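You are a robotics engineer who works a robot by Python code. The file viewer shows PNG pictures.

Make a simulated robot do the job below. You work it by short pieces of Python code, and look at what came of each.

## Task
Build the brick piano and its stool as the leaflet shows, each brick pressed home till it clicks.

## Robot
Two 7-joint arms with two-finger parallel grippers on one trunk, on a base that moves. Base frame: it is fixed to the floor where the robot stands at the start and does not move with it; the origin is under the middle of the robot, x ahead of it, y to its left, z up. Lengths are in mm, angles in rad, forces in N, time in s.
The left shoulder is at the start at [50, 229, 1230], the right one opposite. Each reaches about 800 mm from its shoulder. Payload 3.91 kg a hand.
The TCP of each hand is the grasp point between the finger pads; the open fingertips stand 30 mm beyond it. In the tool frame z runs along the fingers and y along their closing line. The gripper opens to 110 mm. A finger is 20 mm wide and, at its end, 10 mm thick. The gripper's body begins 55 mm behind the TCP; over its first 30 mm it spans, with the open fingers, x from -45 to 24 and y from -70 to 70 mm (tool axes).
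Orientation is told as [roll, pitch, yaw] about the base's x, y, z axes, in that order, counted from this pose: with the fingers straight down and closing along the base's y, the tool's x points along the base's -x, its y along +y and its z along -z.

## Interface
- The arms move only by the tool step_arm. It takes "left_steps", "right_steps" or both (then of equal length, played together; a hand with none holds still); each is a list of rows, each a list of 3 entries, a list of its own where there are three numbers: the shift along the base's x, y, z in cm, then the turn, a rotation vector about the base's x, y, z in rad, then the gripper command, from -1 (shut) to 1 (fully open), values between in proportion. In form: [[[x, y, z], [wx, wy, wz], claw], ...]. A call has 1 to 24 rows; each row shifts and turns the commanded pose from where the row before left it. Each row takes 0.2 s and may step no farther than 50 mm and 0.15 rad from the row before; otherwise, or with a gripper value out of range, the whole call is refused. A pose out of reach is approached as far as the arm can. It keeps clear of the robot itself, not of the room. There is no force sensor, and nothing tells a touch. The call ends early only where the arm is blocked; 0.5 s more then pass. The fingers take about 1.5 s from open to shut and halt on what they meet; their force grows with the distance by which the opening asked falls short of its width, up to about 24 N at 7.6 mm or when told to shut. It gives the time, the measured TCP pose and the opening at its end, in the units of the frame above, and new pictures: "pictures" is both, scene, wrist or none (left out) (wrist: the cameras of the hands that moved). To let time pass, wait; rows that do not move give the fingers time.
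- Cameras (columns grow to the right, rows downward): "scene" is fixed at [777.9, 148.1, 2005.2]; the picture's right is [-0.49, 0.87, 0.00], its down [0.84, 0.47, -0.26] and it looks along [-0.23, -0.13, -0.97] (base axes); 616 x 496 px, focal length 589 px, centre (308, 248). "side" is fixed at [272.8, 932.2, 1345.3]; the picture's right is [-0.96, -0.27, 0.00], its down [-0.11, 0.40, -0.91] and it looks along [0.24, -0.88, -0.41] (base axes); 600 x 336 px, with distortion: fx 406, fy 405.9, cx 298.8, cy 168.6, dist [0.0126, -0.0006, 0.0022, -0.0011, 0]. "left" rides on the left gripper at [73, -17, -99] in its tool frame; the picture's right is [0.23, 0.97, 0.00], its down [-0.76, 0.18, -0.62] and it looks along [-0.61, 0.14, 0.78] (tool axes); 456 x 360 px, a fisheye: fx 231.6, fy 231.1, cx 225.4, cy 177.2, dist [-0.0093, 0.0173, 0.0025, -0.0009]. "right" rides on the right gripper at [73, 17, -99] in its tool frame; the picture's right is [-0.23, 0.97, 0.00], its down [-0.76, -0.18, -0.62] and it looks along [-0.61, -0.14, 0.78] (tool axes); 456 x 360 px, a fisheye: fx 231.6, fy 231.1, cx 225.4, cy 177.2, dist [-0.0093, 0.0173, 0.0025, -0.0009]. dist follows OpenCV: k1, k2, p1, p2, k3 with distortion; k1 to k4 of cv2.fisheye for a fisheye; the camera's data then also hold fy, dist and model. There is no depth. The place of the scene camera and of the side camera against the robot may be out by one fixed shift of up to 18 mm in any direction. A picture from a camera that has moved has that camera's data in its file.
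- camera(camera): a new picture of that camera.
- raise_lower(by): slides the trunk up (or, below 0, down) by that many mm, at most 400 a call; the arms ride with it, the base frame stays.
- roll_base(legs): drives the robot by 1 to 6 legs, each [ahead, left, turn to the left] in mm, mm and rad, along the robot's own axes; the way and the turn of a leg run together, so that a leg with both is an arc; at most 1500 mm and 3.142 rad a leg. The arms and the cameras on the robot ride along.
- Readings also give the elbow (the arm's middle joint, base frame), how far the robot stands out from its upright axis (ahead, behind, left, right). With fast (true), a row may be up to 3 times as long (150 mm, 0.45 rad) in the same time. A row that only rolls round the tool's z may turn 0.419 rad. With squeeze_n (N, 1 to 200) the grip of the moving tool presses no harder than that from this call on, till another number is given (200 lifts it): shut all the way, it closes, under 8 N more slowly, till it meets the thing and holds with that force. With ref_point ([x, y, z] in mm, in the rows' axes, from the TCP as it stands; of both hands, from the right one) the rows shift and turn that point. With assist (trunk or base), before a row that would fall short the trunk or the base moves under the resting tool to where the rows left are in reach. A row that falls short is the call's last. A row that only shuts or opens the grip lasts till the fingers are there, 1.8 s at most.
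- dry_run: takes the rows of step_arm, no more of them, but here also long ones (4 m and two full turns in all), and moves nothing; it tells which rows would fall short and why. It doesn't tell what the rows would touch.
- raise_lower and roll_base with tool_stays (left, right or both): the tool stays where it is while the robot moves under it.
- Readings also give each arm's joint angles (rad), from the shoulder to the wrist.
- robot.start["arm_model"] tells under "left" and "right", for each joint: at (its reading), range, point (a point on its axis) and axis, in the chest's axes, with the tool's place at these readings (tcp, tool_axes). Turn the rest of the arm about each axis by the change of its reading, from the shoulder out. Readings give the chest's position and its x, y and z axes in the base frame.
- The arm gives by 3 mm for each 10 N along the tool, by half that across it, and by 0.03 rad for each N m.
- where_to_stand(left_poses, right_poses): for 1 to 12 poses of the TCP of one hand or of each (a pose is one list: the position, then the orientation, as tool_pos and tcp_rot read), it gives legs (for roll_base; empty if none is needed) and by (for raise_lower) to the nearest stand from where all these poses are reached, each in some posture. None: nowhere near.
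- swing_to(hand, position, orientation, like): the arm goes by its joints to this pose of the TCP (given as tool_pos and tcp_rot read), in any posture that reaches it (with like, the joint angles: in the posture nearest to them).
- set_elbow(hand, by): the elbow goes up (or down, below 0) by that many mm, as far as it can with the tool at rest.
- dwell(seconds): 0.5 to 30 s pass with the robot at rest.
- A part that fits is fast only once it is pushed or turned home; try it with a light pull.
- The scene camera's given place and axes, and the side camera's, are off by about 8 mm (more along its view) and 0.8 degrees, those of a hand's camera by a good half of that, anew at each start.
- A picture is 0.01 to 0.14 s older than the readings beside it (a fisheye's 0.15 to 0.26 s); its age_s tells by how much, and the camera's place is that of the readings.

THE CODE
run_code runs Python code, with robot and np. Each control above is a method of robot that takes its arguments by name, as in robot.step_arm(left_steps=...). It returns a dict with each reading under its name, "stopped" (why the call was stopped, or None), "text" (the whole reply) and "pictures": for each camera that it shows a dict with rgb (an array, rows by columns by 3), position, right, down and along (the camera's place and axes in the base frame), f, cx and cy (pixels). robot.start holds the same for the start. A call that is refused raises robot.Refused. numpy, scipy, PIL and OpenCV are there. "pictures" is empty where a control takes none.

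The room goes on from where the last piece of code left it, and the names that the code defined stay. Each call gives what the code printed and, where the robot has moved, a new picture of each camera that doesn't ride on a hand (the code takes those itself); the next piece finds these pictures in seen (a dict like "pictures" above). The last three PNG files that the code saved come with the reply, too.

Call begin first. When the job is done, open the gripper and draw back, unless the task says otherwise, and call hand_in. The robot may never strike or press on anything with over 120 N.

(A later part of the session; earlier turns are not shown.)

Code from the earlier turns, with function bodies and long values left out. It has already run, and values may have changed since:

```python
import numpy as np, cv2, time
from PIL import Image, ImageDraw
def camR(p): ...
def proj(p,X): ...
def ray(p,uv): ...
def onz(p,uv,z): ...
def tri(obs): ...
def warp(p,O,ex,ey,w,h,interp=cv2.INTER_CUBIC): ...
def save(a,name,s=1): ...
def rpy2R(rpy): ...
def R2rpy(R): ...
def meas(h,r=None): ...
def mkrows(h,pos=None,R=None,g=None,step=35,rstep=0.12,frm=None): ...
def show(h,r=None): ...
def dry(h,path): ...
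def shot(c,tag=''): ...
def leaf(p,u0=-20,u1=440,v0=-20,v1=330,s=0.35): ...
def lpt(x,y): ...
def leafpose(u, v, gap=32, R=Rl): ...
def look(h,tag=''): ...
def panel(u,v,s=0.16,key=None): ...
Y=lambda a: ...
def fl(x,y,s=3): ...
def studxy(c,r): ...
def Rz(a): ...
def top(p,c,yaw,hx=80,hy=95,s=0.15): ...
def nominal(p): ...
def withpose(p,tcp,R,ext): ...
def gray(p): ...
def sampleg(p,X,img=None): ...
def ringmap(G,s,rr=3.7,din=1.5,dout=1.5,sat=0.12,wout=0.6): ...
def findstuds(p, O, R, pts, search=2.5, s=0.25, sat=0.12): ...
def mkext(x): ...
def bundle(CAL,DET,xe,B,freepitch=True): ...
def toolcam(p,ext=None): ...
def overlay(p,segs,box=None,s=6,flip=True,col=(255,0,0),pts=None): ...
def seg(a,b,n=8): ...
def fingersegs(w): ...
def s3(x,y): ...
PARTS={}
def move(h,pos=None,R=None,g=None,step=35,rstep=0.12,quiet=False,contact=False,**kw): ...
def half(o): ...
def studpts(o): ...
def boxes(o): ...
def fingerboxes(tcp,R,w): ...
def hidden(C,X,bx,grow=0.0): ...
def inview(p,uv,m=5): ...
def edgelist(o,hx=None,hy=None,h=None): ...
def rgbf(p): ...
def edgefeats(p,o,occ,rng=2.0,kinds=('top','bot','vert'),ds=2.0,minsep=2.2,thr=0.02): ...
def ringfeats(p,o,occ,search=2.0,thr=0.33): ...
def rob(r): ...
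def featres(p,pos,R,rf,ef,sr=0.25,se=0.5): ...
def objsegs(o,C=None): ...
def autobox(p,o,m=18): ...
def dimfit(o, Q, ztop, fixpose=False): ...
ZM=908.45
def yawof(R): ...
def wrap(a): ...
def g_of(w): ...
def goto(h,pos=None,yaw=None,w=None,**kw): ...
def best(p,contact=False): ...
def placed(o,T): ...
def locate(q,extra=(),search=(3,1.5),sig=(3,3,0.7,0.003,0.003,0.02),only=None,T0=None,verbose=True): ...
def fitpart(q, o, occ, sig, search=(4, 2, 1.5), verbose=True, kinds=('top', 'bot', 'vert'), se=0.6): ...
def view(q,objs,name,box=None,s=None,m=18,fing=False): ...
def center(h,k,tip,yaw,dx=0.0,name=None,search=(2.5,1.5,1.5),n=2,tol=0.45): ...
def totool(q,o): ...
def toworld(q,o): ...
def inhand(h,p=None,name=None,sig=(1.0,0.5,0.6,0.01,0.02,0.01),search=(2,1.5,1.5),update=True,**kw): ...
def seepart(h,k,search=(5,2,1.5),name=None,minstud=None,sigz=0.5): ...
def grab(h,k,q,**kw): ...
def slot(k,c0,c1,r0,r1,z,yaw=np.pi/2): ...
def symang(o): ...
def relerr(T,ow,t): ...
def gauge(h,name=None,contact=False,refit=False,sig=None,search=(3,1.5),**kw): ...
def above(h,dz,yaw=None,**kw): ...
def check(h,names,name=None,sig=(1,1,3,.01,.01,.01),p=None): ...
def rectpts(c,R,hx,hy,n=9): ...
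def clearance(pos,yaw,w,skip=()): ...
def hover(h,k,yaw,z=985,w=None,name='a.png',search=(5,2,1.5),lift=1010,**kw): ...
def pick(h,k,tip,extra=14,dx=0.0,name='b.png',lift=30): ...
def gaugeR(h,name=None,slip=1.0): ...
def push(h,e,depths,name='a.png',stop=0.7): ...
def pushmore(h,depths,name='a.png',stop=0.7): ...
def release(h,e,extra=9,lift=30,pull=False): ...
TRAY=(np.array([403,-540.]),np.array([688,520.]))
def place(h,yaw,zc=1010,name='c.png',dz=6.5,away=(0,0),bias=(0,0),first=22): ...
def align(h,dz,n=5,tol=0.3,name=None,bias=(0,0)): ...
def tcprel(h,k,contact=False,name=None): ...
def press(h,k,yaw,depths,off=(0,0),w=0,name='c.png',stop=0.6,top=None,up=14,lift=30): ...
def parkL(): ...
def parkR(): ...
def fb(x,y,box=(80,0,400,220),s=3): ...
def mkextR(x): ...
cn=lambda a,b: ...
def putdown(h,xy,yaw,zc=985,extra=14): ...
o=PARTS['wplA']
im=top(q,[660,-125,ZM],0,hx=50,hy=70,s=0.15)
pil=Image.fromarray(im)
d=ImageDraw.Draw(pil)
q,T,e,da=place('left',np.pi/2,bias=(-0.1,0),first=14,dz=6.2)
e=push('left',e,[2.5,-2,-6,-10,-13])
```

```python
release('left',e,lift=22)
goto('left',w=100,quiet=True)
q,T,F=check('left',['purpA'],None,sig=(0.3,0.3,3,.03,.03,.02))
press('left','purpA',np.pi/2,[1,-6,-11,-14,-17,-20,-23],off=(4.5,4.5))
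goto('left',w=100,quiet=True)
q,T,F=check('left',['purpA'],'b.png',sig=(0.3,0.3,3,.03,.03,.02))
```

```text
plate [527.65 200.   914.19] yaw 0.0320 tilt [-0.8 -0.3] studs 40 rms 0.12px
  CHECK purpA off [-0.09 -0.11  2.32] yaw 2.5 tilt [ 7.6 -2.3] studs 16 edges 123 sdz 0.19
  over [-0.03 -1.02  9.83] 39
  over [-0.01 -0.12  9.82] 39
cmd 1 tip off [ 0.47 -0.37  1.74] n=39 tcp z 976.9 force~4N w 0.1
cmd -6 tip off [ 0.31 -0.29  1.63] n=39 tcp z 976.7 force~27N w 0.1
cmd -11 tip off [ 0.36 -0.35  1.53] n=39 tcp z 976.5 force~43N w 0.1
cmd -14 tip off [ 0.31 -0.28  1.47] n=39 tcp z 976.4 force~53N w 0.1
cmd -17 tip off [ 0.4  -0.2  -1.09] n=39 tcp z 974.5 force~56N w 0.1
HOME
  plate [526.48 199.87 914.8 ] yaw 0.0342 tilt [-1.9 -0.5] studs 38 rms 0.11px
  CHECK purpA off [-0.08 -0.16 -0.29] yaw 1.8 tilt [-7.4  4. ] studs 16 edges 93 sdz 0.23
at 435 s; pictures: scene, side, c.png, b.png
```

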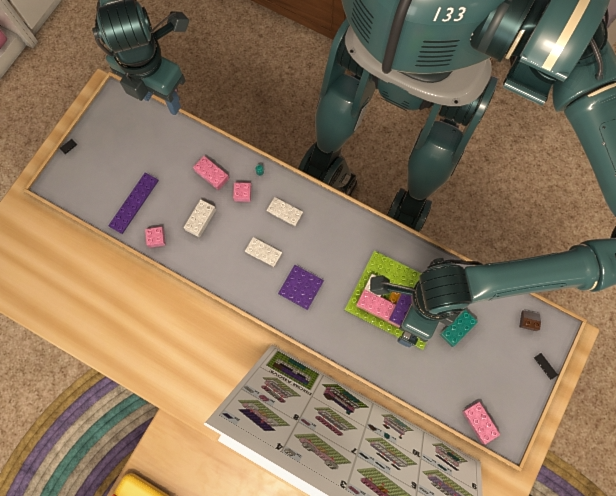

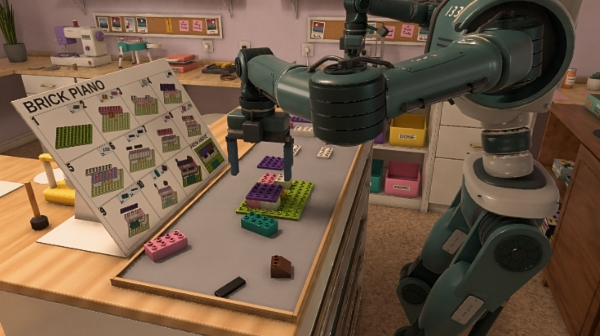

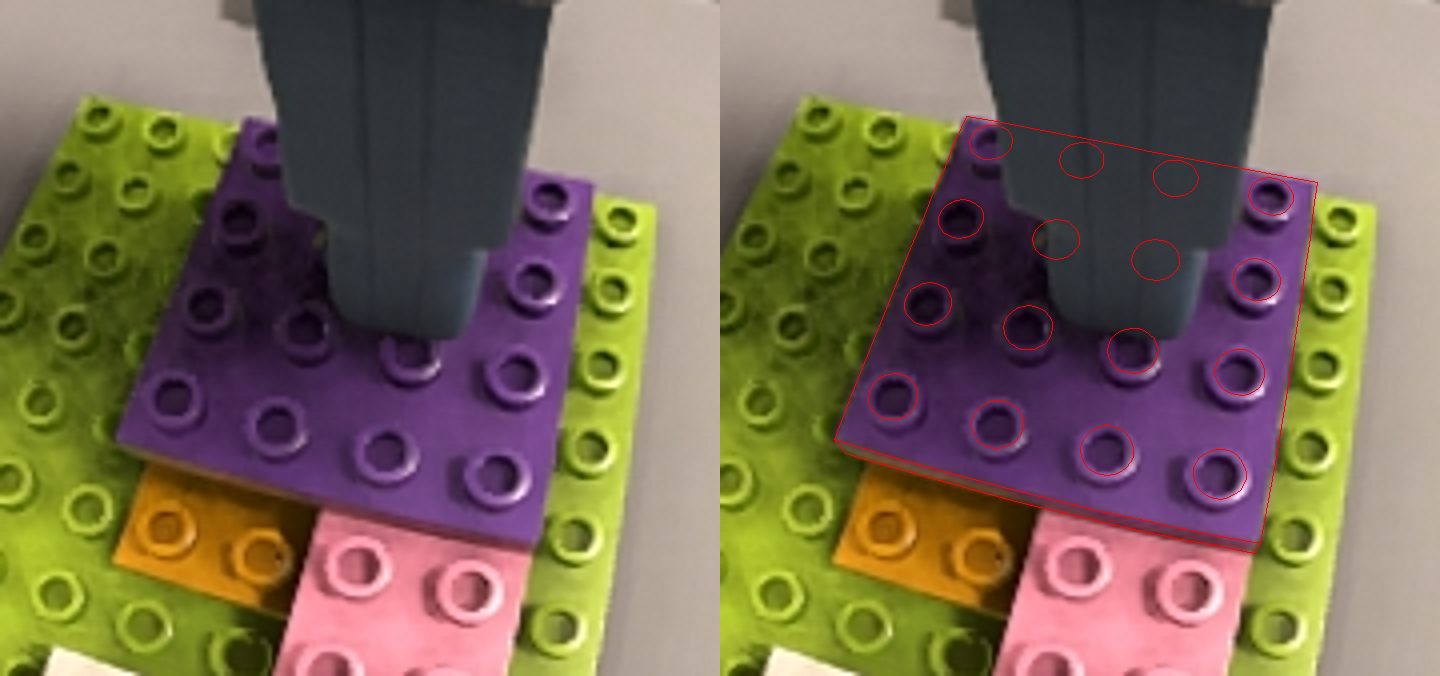

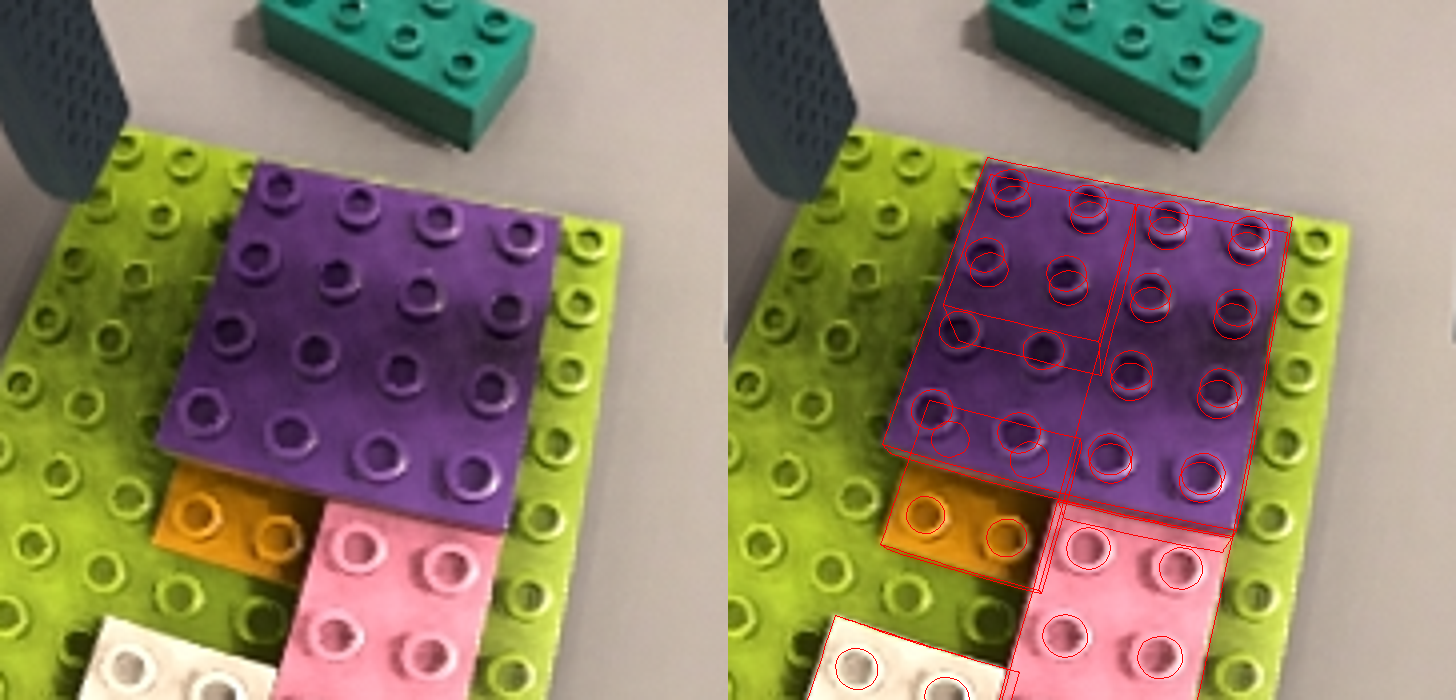

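```python
q,f=hover('left','purpB',np.pi/2,z=975,lift=1005,name=None)
f=pick('left','purpB',1.6,name=None)
q,T,e,da=place('left',np.pi/2,away=(0,-1.5),bias=(-0.1,-0.1),first=14,dz=5.6,name=None)
e=push('left',e,[2.5,-2],name='a.png')
assert e[2]<3.6 and np.abs(e[:2]).max()<0.5
release('left',e,lift=22)
press('left','purpB',np.pi/2,[1,-6,-12,-15,-17.5,-20,-23],off=(4.5,-4.5))
goto('left',w=100,quiet=True)
q,T,F=check('left',['purpB'],'b.png',sig=(0.3,0.3,3,.03,.03,.02))
```

```text
purpB pos [594.03  31.4  908.04] d [-0.97  1.4  -0.41] turn(mrad) [ 0.4  1.8 -1.4] studs 16 edges 97 rms 0.40 sd [0.05 0.11 0.2 ] [2.5 2.6 1.8]
  clearance [(42.7, 'rim'), (54.6, 'wplA')]
  purpB pos [594.22  30.97 907.78] d [ 0.2  -0.43 -0.67] turn(mrad) [-1.   1.9  0.2] studs 16 edges 154 rms 0.47 sd [0.05 0.09 0.16] [2.4 2.5 1.7]
  purpB pos [594.1   31.35 908.16] d [-0.11  0.37 -0.29] turn(mrad) [-0.1  1.5  1. ] studs 16 edges 156 rms 0.52 sd [0.04 0.09 0.14] [2.2 2.3 1.6]
  corr [ 0.26  0.64 -0.98] 0.0007
  purpB pos [594.58  31.24 907.77] d [ 0.48 -0.1  -0.68] turn(mrad) [-1.5  1.  -0.9] studs 16 edges 156 rms 0.52 sd [0.04 0.09 0.15] [2.3 2.4 1.6]
  corr [ 0.18  0.47 -0.02] -0.0005
  purpB pos [594.02  31.22 907.79] d [-0.56 -0.01 -0.66] turn(mrad) [-0.7  1.5 -0.6] studs 16 edges 156 rms 0.52 sd [0.04 0.09 0.14] [2.3 2.3 1.6]
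  corr [-0.17 -0.79 -0.04] -0.0009
left t=444.2 pos=[594.2  29.3 939.4] rot=[0.002, 0.0, 1.571] w=62.8 err=[-0.1 -2.4 -0.1] rerr=[0.    0.002 0.001] stop=None
  purpB pos [-0.78 -0.18 31.87] d [-1.56 -0.18  0.24] turn(mrad) [-1.4  0.4  1. ] studs 16 edges 129 rms 0.58 sd [0.1  0.05 0.18] [4.3 3.4 1.9]
  purpB pos [-0.79 -0.16 31.89] d [-1.57 -0.16  0.26] turn(mrad) [-0.4  0.1  0.9] studs 16 edges 130 rms 0.58 sd [0.09 0.04 0.15] [1.8 2.2 1.5]
  purpB pos [-0.63 -0.18 31.61] d [ 0.16 -0.02 -0.29] turn(mrad) [ 0.3 -0.8 -0.6] studs 16 edges 125 rms 0.66 sd [0.08 0.04 0.14] [1.8 2.3 1.4]
  off [-1.3  -1.18 17.35] yaw -2.7 tilt [-3.3 -1.7] | plate [526.98 200.19 914.98] 0.0339 n=20 | tcp-cmd [-1.8 -1.7  0.4] w 62.8
  off [ 0.64 -1.19  6.18] yaw 4.3 tilt [-2.4 -2.5] | plate [527.14 199.89 914.72] 0.0340 n=17 | tcp-cmd [ 0.2 -1.6 -0.1] w 62.8
  off [ 0.28 -0.29  6.14] yaw -4.4 tilt [-2.5 -0.2] | plate [526.57 199.8  914.7 ] 0.0354 n=13 | tcp-cmd [-0.9 -1.9  0.8] w 62.8
  off [ 0.21 -0.34  6.25] yaw 5.1 tilt [-1.6 -2. ] | plate [526.57 199.87 914.3 ] 0.0333 n=15 | tcp-cmd [-0.7 -2.1  1. ] w 62.8
  off [ 0.15 -0.3   5.13] yaw -3.5 tilt [-3.1 -1.9] | plate [526.97 199.7  914.57] 0.0343 n=17 | tcp-cmd [ 0.8 -2.8 -0.1] w 62.8
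cmd 2.5  off [-0.17  0.16  3.56] yaw 0.8 tilt [ 0.7 -3.3] | plate [526.64 199.1  915.08] 0.0283 n=17 | tcp-cmd [-0.6 -1.3  1.4] w 62.8
       slip [-0.03 -0.04 -0.16] turn [ 1. -5. -0.] tcp z 969.3
cmd -2  off [-0.18  0.06  3.27] yaw 0.7 tilt [ 1.6 -6.6] | plate [526.61 199.15 915.1 ] 0.0300 n=17 | tcp-cmd [-0.7 -1.3  5.6] w 62.8
       slip [ 0.01 -0.03 -0.21] turn [ 1. -5. -1.] tcp z 969.0
  over [-0.53 -0.33  8.73] 28
cmd 1 tip off [-0.05 -0.18  2.25] n=27 tcp z 977.4 force~2N w 0.0
cmd -6 tip off [-0.14 -0.2   2.07] n=27 tcp z 977.2 force~25N w 0.0
cmd -12 tip off [-0.28 -0.12  1.74] n=27 tcp z 976.9 force~44N w 0.0
cmd -15 tip off [-0.31 -0.18  1.66] n=27 tcp z 977.7 force~57N w 0.0
cmd -17.5 tip off [-0.11 -0.25 -1.17] n=27 tcp z 974.0 force~53N w 0.0
HOME
  plate [527.35 199.49 914.53] yaw 0.0295 tilt [0.5 1.2] studs 45 rms 0.11px
  CHECK purpB off [-0.19 -0.05  0.01] yaw 0.9 tilt [1.9 9.9] studs 16 edges 61 sdz 0.25
at 473 s; pictures: scene, side, a.png, c.png, b.png
```

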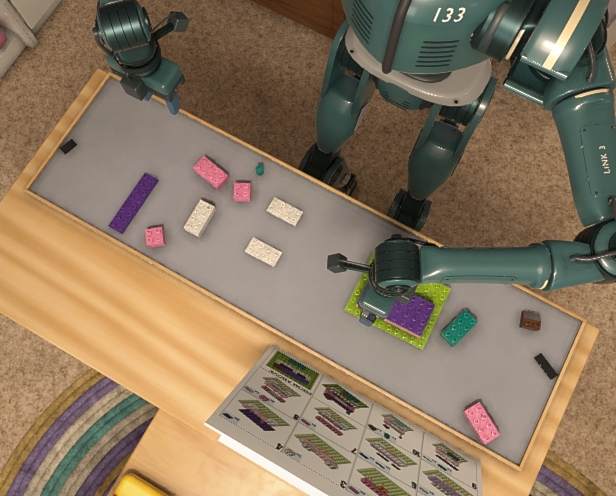

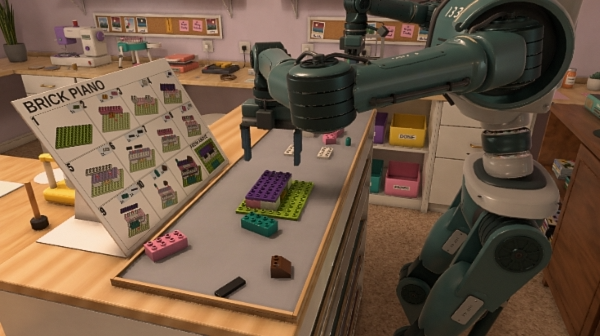

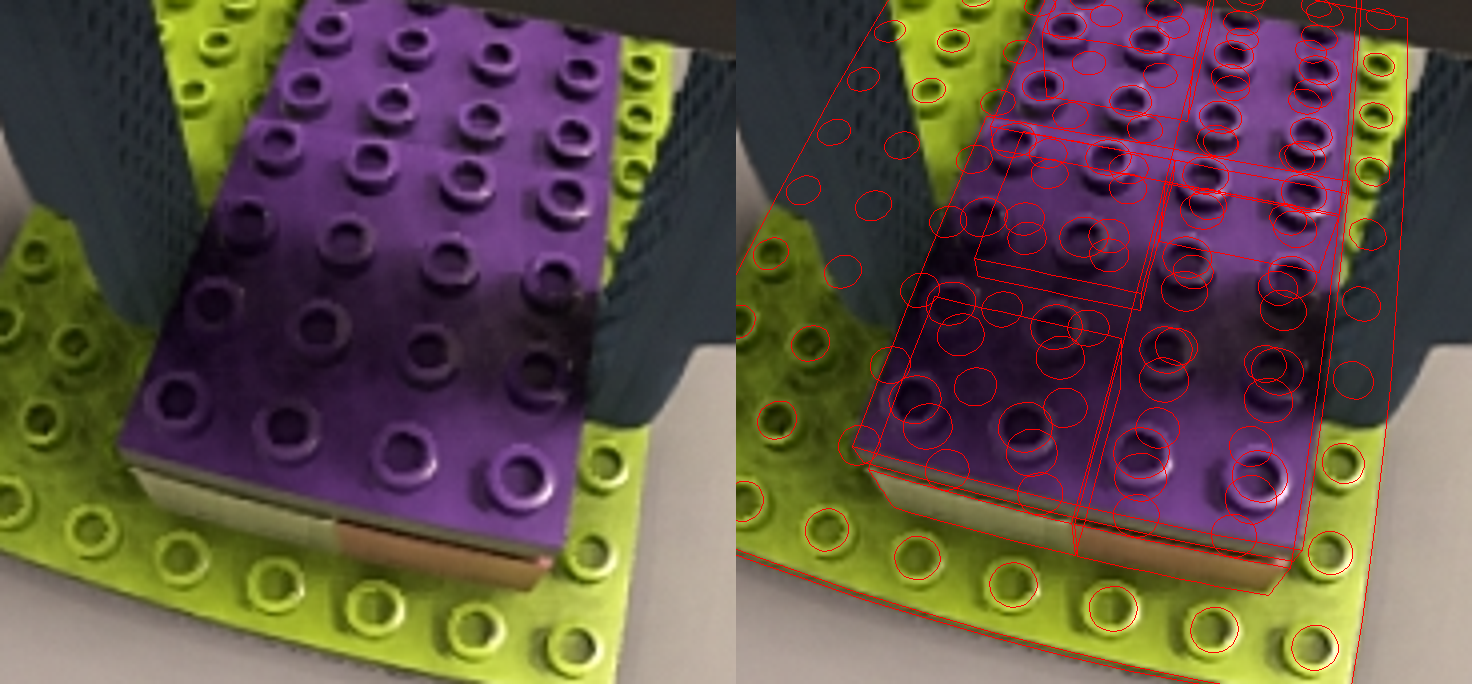

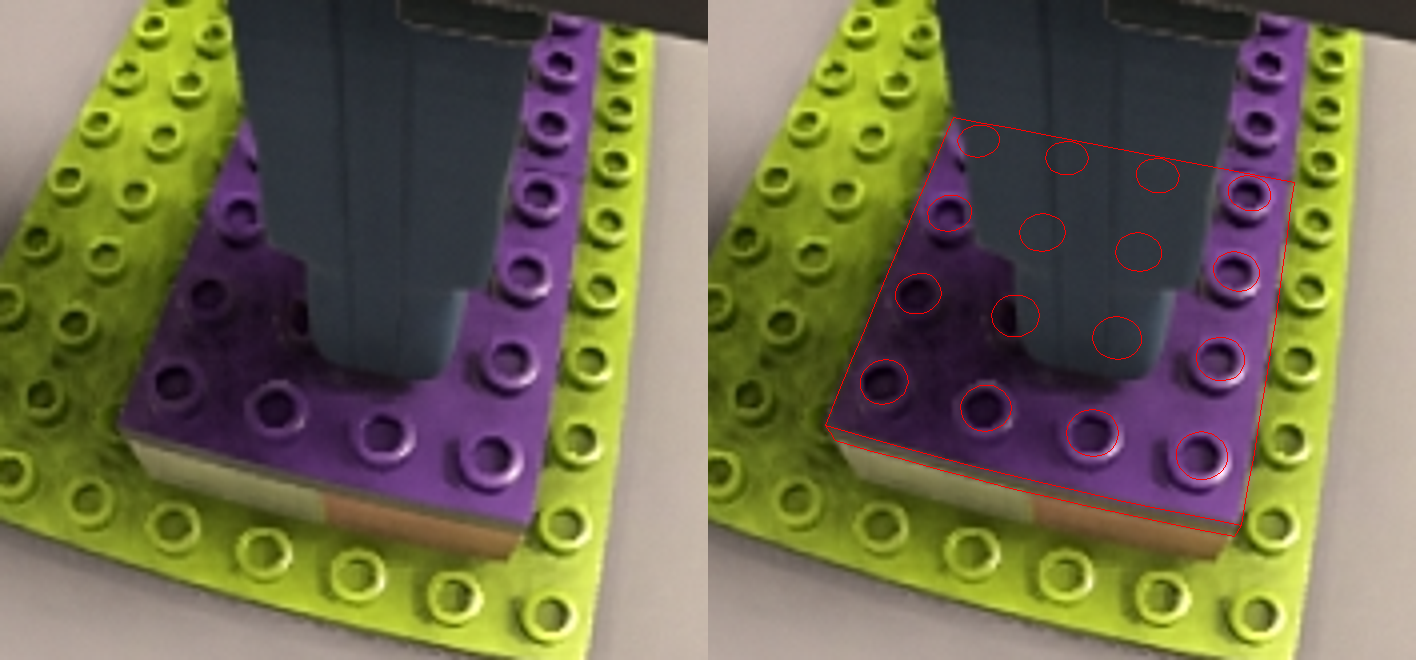

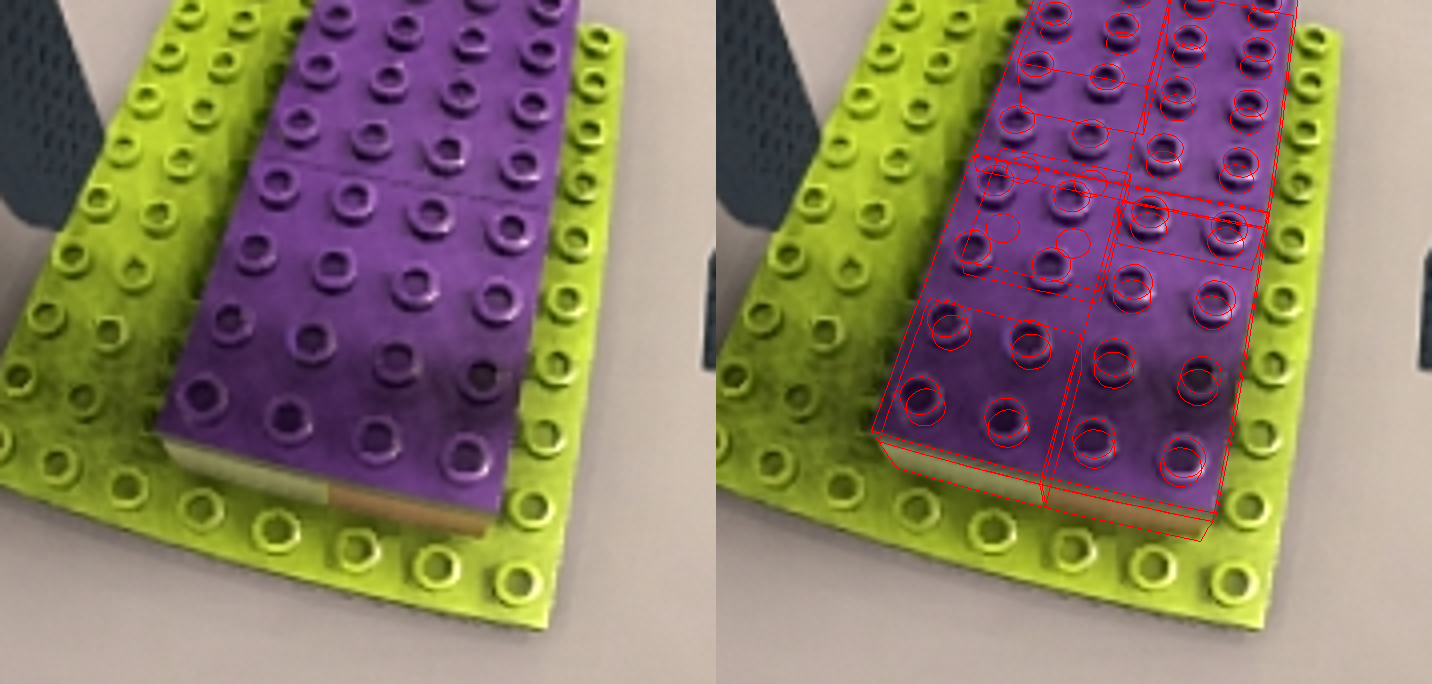

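```python
q,f=hover('left','wplA',np.pi/2,z=975,lift=1005,name=None)
f=pick('left','wplA',2.4,name=None)
q,T,e,da=place('left',np.pi/2,bias=(-0.1,0),first=14,dz=6.0,name=None)
e=push('left',e,[2.5,0],name='a.png')
assert e[2]<3.9 and np.abs(e[:2]).max()<0.5
release('left',e,lift=22)
press('left','wplA',np.pi/2,[1,-5,-9,-11.5,-14,-16.5])
goto('left',w=80,quiet=True)
q,T,F=check('left',['wplA'],'b.png',sig=(0.3,0.3,3,.03,.03,.02))
```

```text
wplA pos [570.28 -64.68 908.6 ] d [0.28 0.32 0.15] turn(mrad) [0.4 1.6 2.4] studs 8 edges 79 rms 0.37 sd [0.06 0.16 0.3 ] [2.7 2.9 2.5]
  clearance [(41.6, 'wplB'), (76.3, 'pink1')]
  wplA pos [570.32 -64.41 908.02] d [ 0.04  0.26 -0.43] turn(mrad) [ 0.2  1.  -2.6] studs 8 edges 106 rms 0.39 sd [0.05 0.12 0.23] [2.6 2.9 2.2]
  wplA pos [569.89 -65.18 908.7 ] d [-0.42 -0.77  0.25] turn(mrad) [1.7 1.3 1.4] studs 8 edges 110 rms 0.41 sd [0.05 0.12 0.2 ] [2.6 2.8 2. ]
  corr [-0.21 -0.68 -0.23] -0.0004
  wplA pos [570.3  -64.62 908.71] d [0.42 0.55 0.26] turn(mrad) [2.1 1.6 0.2] studs 8 edges 110 rms 0.46 sd [0.05 0.12 0.2 ] [2.6 2.8 2.1]
  corr [ 0.17  0.68 -0.2 ] -0.0001
  wplA pos [570.45 -64.81 908.5 ] d [ 0.16 -0.2   0.05] turn(mrad) [ 2.4  1.2 -0.7] studs 8 edges 109 rms 0.43 sd [0.05 0.11 0.2 ] [2.6 2.8 2. ]
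  corr [ 0.02 -0.16 -0.05] -0.0007
left t=481.2 pos=[570.4 -65.9 941.3] rot=[0.004, 0.005, 1.565] w=30.9 err=[ 0.  -2.   0.6] rerr=[-0.005  0.004 -0.007] stop=None
  wplA pos [-0.26 -0.28 32.65] d [-0.27 -0.29  0.2 ] turn(mrad) [ -3.1 -12.   -1.8] studs 8 edges 74 rms 0.55 sd [0.18 0.09 0.31] [10.4  5.7  2.5]
  wplA pos [-0.1  -0.29 32.42] d [-0.14 -0.29 -0.03] turn(mrad) [-0.2 -2.7 -2.1] studs 8 edges 74 rms 0.58 sd [0.13 0.06 0.23] [2.  2.6 2. ]
  wplA pos [-0.06 -0.28 32.46] d [0.05 0.01 0.04] turn(mrad) [-0.1 -1.8 -0.4] studs 7 edges 75 rms 0.52 sd [0.11 0.06 0.21] [2.  2.6 1.8]
  off [-1.16 -1.19 16.49] yaw -0.5 tilt [3.2 1.1] | plate [527.74 200.05 915.29] 0.0286 n=28 | tcp-cmd [-1.7 -1.5 -0.1] w 30.9
  off [0.83 0.03 7.22] yaw -0.7 tilt [3.5 1.2] | plate [527.59 199.74 914.74] 0.0290 n=27 | tcp-cmd [-0.  -2.1  0.3] w 30.9
  off [0.84 0.08 5.98] yaw -0.3 tilt [3.4 1.4] | plate [526.98 200.23 914.67] 0.0288 n=27 | tcp-cmd [-0.  -0.7 -0.2] w 30.9
  off [-0.49  0.43  5.91] yaw -0.5 tilt [2.8 1.5] | plate [527.57 199.33 914.33] 0.0291 n=27 | tcp-cmd [-0.4 -2.  -1.2] w 30.9
  off [-0.05 -0.36  5.87] yaw -0.7 tilt [3.3 1.2] | plate [527.66 199.53 914.86] 0.0295 n=27 | tcp-cmd [ 0.3 -2.7 -0.2] w 30.9
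cmd 2.5  off [-0.06 -0.13  3.35] yaw -2.4 tilt [6.  1.3] | plate [527.19 198.38 913.69] 0.0288 n=27 | tcp-cmd [-0.3 -2.  -0.3] w 30.9
       slip [-0.05  0.02  0.11] turn [-0. -3.  0.] tcp z 975.2
cmd 0  off [-0.06 -0.13  3.09] yaw -2.0 tilt [6.3 0.7] | plate [527.06 198.37 913.76] 0.0282 n=27 | tcp-cmd [-0.4 -2.   2. ] w 30.9
       slip [-0.05  0.02  0.12] turn [-0. -3.  0.] tcp z 975.0
  over [ 0.04 -0.21  8.69] 34
cmd 1 tip off [ 0.15 -0.15  2.24] n=34 tcp z 983.6 force~2N w 0.0
cmd -5 tip off [ 0.1  -0.15  1.87] n=34 tcp z 983.2 force~20N w 0.0
cmd -9 tip off [ 0.16 -0.15 -0.7 ] n=34 tcp z 981.3 force~27N w 0.0
HOME
  plate [527.99 199.77 914.58] yaw 0.0300 tilt [-1.3  2.2] studs 39 rms 0.08px
  CHECK wplA off [-0.18 -0.26  0.71] yaw 1.1 tilt [-0.2 13.9] studs 8 edges 77 sdz 0.39
at 507 s; pictures: scene, side, a.png, c.png, b.png
```

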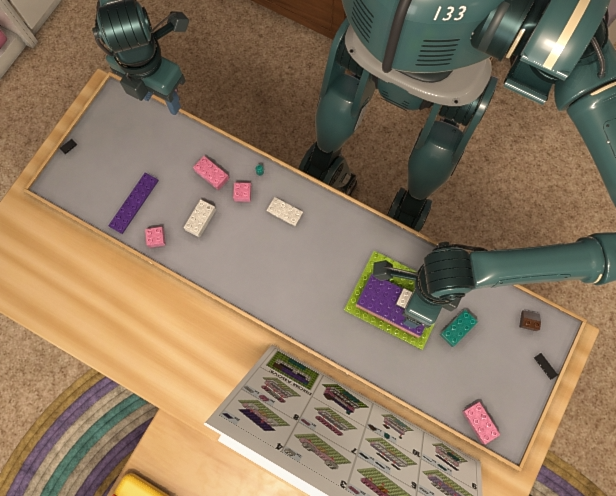

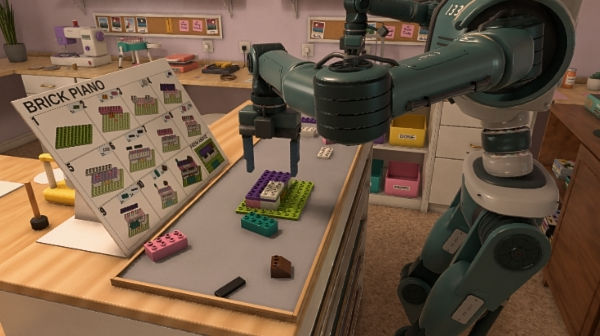

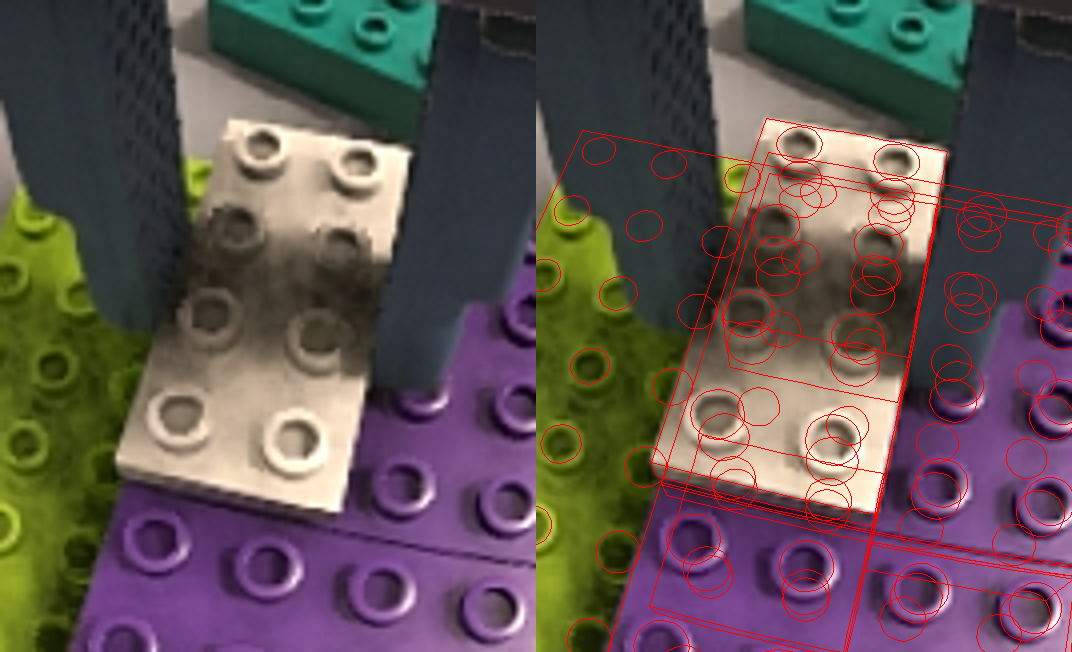

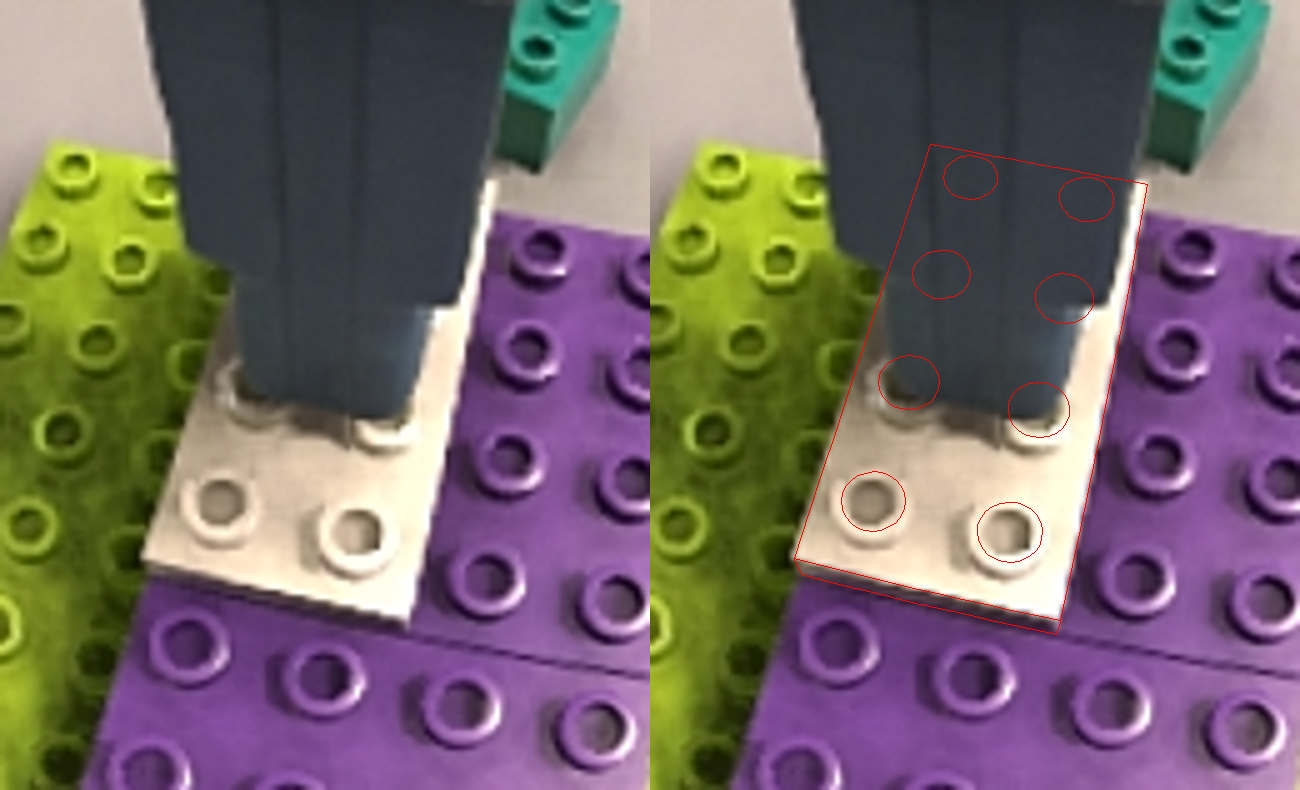

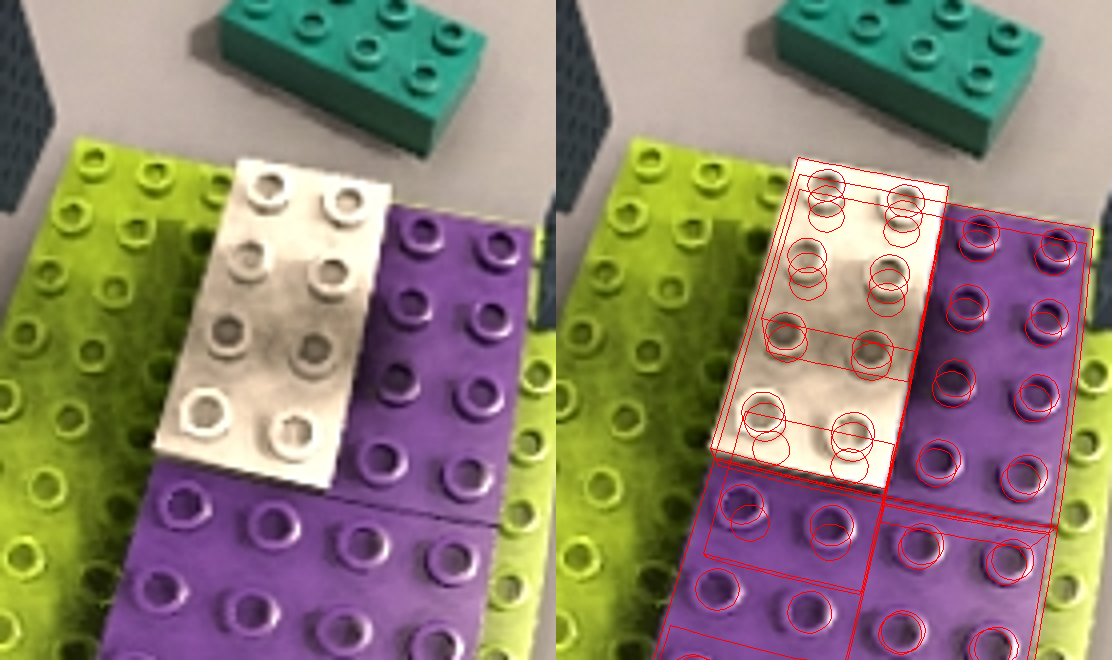

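```python
press('left','wplA',np.pi/2,[-1,-9,-16],stop=-5,name='b.png')
q,f=hover('left','wplB',np.pi/2,z=975,lift=1010,name=None)
f=pick('left','wplB',2.4,name=None)
q,T,e,da=place('left',np.pi/2,away=(0,-1.5),bias=(-0.1,-0.1),first=14,dz=5.6,name=None)
e=push('left',e,[2.5,0],name='a.png')
assert e[2]<3.9 and np.abs(e[:2]).max()<0.5
release('left',e,lift=22)
press('left','wplB',np.pi/2,[1,-5,-7,-9,-11.5,-16],stop=-5)
goto('left',w=80,quiet=True)
q,T,F=check('left',['wplA','wplB'],'b.png',sig=(0.3,0.3,3,.03,.03,.02))
```

```text
over [ 0.19 -0.22  9.42] 34
cmd -1 tip off [ 0.13  0.21 -0.67] n=34 tcp z 981.4 force~3N w 0.0
cmd -9 tip off [ 0.03  0.09 -0.71] n=34 tcp z 981.3 force~30N w 0.0
cmd -16 tip off [-0.09  0.07 -1.08] n=34 tcp z 980.9 force~52N w 0.0
  wplB pos [479.99 -70.21 908.73] d [-0.   -0.21  0.28] turn(mrad) [-0.1  1.5  1.5] studs 8 edges 79 rms 0.33 sd [0.05 0.15 0.3 ] [2.7 2.9 2.4]
  clearance [(49.2, 'rim'), (59.9, 'pink1')]
  wplB pos [480.11 -69.54 908.75] d [0.12 0.66 0.3 ] turn(mrad) [1.2 1.6 3.5] studs 8 edges 110 rms 0.44 sd [0.05 0.12 0.23] [2.6 2.9 2.2]
  wplB pos [480.28 -69.87 908.09] d [ 0.17 -0.33 -0.36] turn(mrad) [ 0.9  1.4 -1.9] studs 8 edges 104 rms 0.46 sd [0.05 0.12 0.21] [2.6 2.8 2.1]
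  corr [ 0.14 -0.38 -0.25] -0.0017
left t=524.5 pos=[480.  -69.8 940.7] rot=[-0.002, 0.002, 1.574] w=30.9 err=[-0.2 -0.7 -0.1] rerr=[-0.002 -0.002 -0.   ] stop=None
  wplB pos [ 0.27 -0.22 32.71] d [-0.06 -0.26  0.06] turn(mrad) [-13.   -4.7   3.3] studs 8 edges 74 rms 0.55 sd [0.18 0.09 0.31] [10.2  5.7  2.5]
  wplB pos [ 0.33 -0.27 32.64] d [-0.01 -0.27 -0.01] turn(mrad) [-0.6 -1.2  2.7] studs 8 edges 74 rms 0.57 sd [0.13 0.06 0.23] [2.  2.6 2.1]
  wplB pos [ 0.35 -0.25 32.65] d [0.02 0.01 0.02] turn(mrad) [-0.5 -0.6  0.5] studs 7 edges 73 rms 0.46 sd [0.11 0.05 0.21] [2.  2.6 1.9]
  off [ 0.19  0.08 16.73] yaw -6.3 tilt [ 0.9 -2.5] | plate [527.42 198.8  915.07] 0.0313 n=19 | tcp-cmd [-0.7 -1.8  0. ] w 30.9
  off [-0.2  -1.88  6.03] yaw 1.3 tilt [ 2.1 -2.8] | plate [527.37 198.88 915.31] 0.0322 n=19 | tcp-cmd [-1.1 -2.9  0.3] w 30.9
  off [-0.91 -0.28  6.04] yaw 2.0 tilt [ 2.2 -2.4] | plate [527.63 199.42 914.84] 0.0310 n=21 | tcp-cmd [-2.6 -1.6 -0.1] w 30.9
  off [0.02 0.12 6.11] yaw 1.5 tilt [ 1.6 -2.9] | plate [528.21 198.45 914.86] 0.0310 n=19 | tcp-cmd [-0.1 -3.4  0.8] w 30.9
cmd 2.5  off [-0.12 -0.    3.52] yaw -2.6 tilt [ 4.7 -2.2] | plate [527.8  198.86 914.76] 0.0344 n=18 | tcp-cmd [-0.5 -1.1  1.2] w 30.9
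       slip [-0.04  0.01 -0.05] turn [-1. -2.  0.] tcp z 976.5
cmd 0  off [-0.12  0.    3.28] yaw -2.7 tilt [ 4.4 -3.8] | plate [527.78 198.86 914.76] 0.0344 n=18 | tcp-cmd [-0.6 -1.1  3.5] w 30.9
       slip [-0.04  0.01 -0.01] turn [-1. -2.  0.] tcp z 976.3
  over [-1.2  -1.16  9.5 ] 27
  over [-0.25 -0.57  9.54] 26
cmd 1 tip off [-0.65 -0.21  2.31] n=26 tcp z 985.1 force~9N w 0.0
cmd -5 tip off [-0.77 -0.19  2.01] n=26 tcp z 984.8 force~28N w 0.0
cmd -7 tip off [-0.82 -0.19  1.89] n=26 tcp z 984.6 force~34N w 0.0
cmd -9 tip off [-0.92 -0.17  1.59] n=26 tcp z 982.6 force~34N w 0.0
cmd -11.5 tip off [-0.8  -0.2  -1.07] n=26 tcp z 980.2 force~35N w 0.0
cmd -16 tip off [-0.85 -0.19 -1.12] n=26 tcp z 980.1 force~49N w 0.0
  plate [528.84 198.87 914.66] yaw 0.0342 tilt [-0.7  2.6] studs 42 rms 0.10px
  CHECK wplA off [-0.22 -0.2   0.06] yaw 0.5 tilt [ 0.9 15.6] studs 8 edges 61 sdz 0.32
  CHECK wplB off [-0.22 -0.27  0.4 ] yaw 1.1 tilt [-1.8 17.9] studs 8 edges 62 sdz 0.39
at 553 s; pictures: scene, side, a.png, c.png, b.png
```

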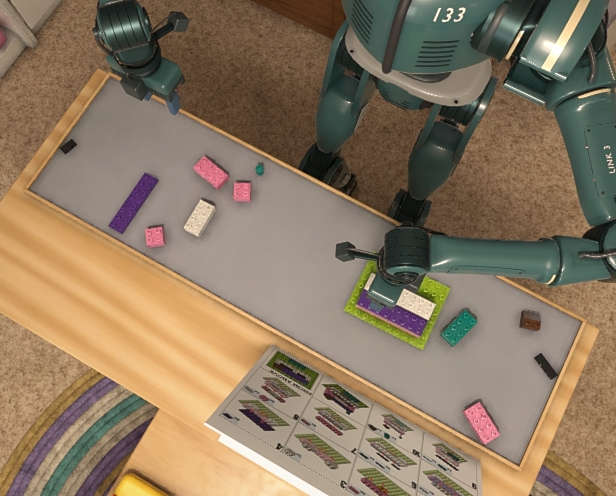

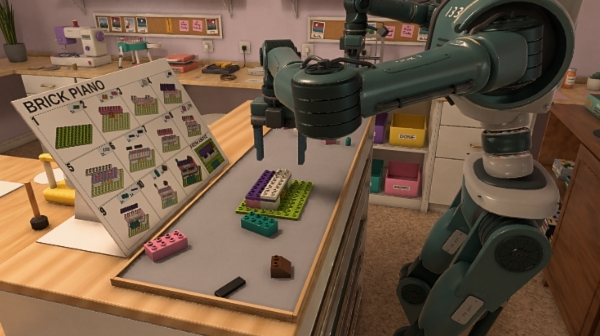

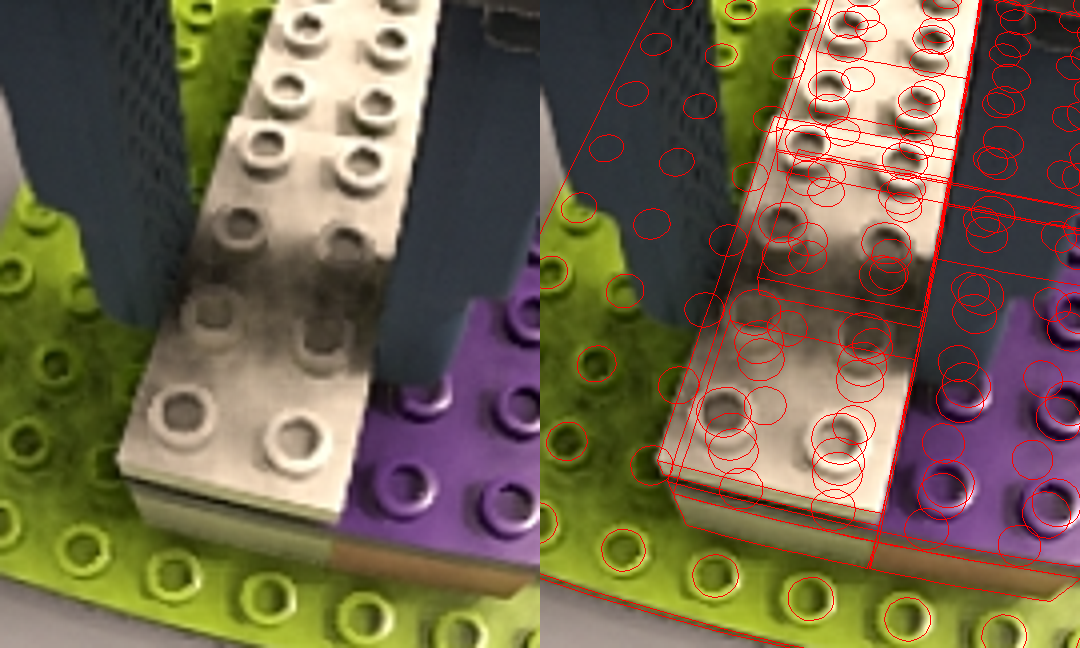

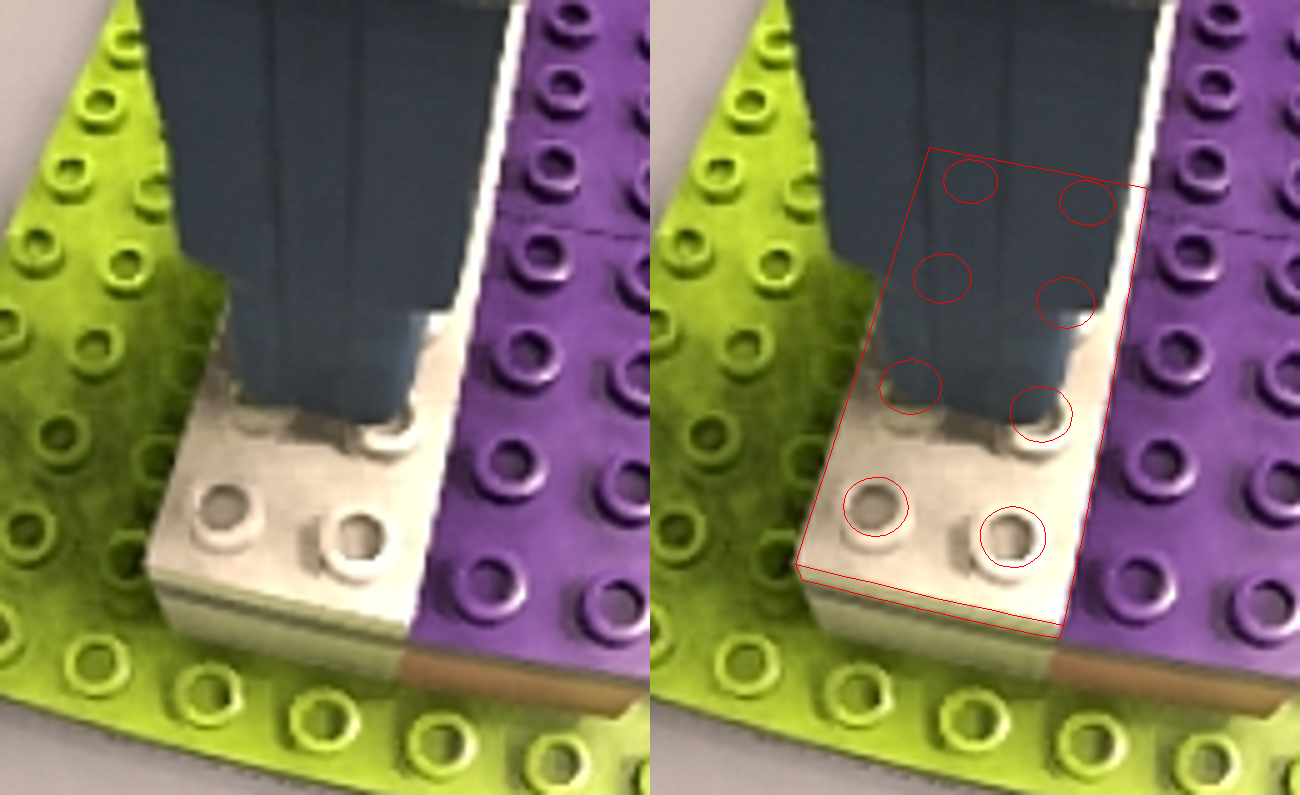

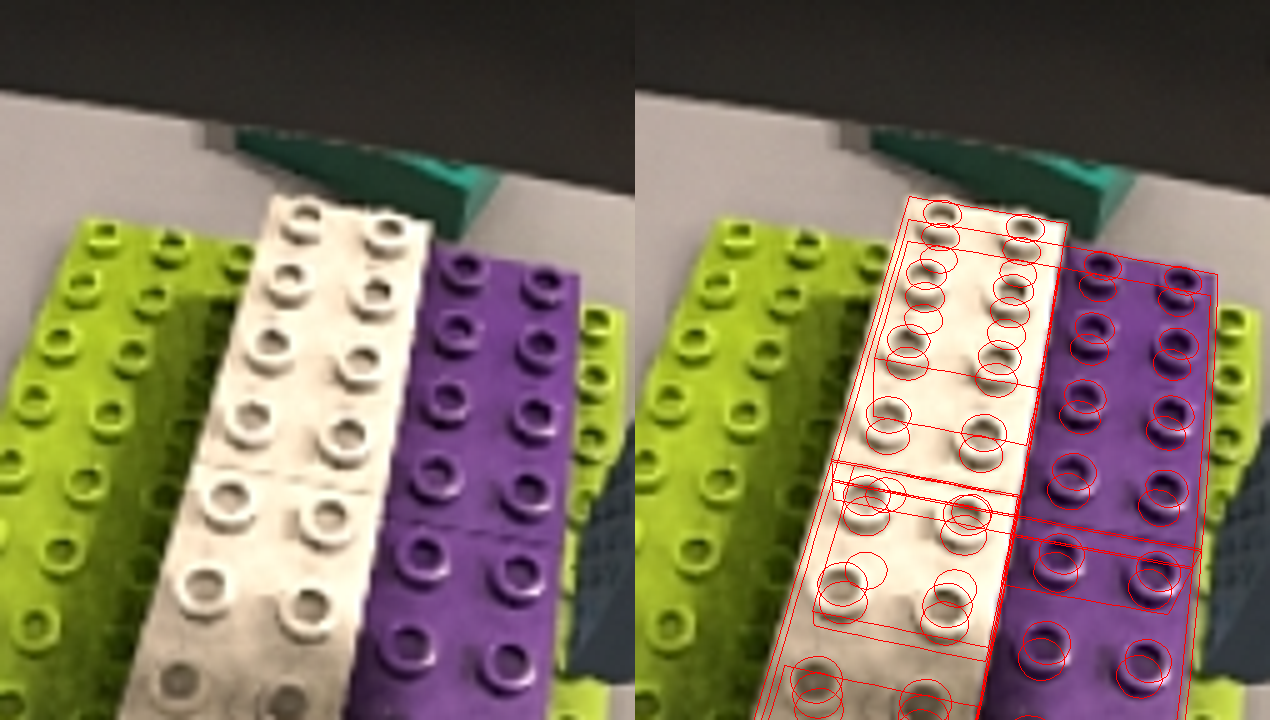

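```python
parkL()
lib16=r'''
def grid(q,c,z,hx,hy,name,s=0.12,dl=10):
    im=top(q,[c[0],c[1],z],0,hx=hx,hy=hy,s=s); pil=Image.fromarray(im); d=ImageDraw.Draw(pil)
    for x in np.arange(np.ceil((c[0]-hx)/dl)*dl,c[0]+hx,dl): yy=(c[0]+hx-x)/s; d.line([0,yy,40,yy],fill=(255,0,0)); d.text((42,yy-5),str(int(x)),fill=(255,0,0))
    for y in np.arange(np.ceil((c[1]-hy)/dl)*dl,c[1]+hy,dl): xx=(c[1]+hy-y)/s; d.line([xx,0,xx,40],fill=(255,0,0)); d.text((xx-10,42),str(int(y)),fill=(255,0,0))
    pil.save(name)
'''
open('lib16.py','w').write(lib16); exec(lib16)
goto('right',[572,-500,1000],-0.4,w=100,quiet=True)
goto('right',[572,-515,975],-0.4,w=100,quiet=True)
q=best(look('right')); grid(q,[572,-515],ZM+6.4,45,50,'a.png'); QT=[q]
goto('right',[572,-515,975],1.18,w=100,quiet=True)
q=best(look('right')); grid(q,[572,-515],ZM+6.4,45,50,'b.png'); QT.append(q)
```

```text
at 563 s; pictures: scene, side, a.png, b.png
```

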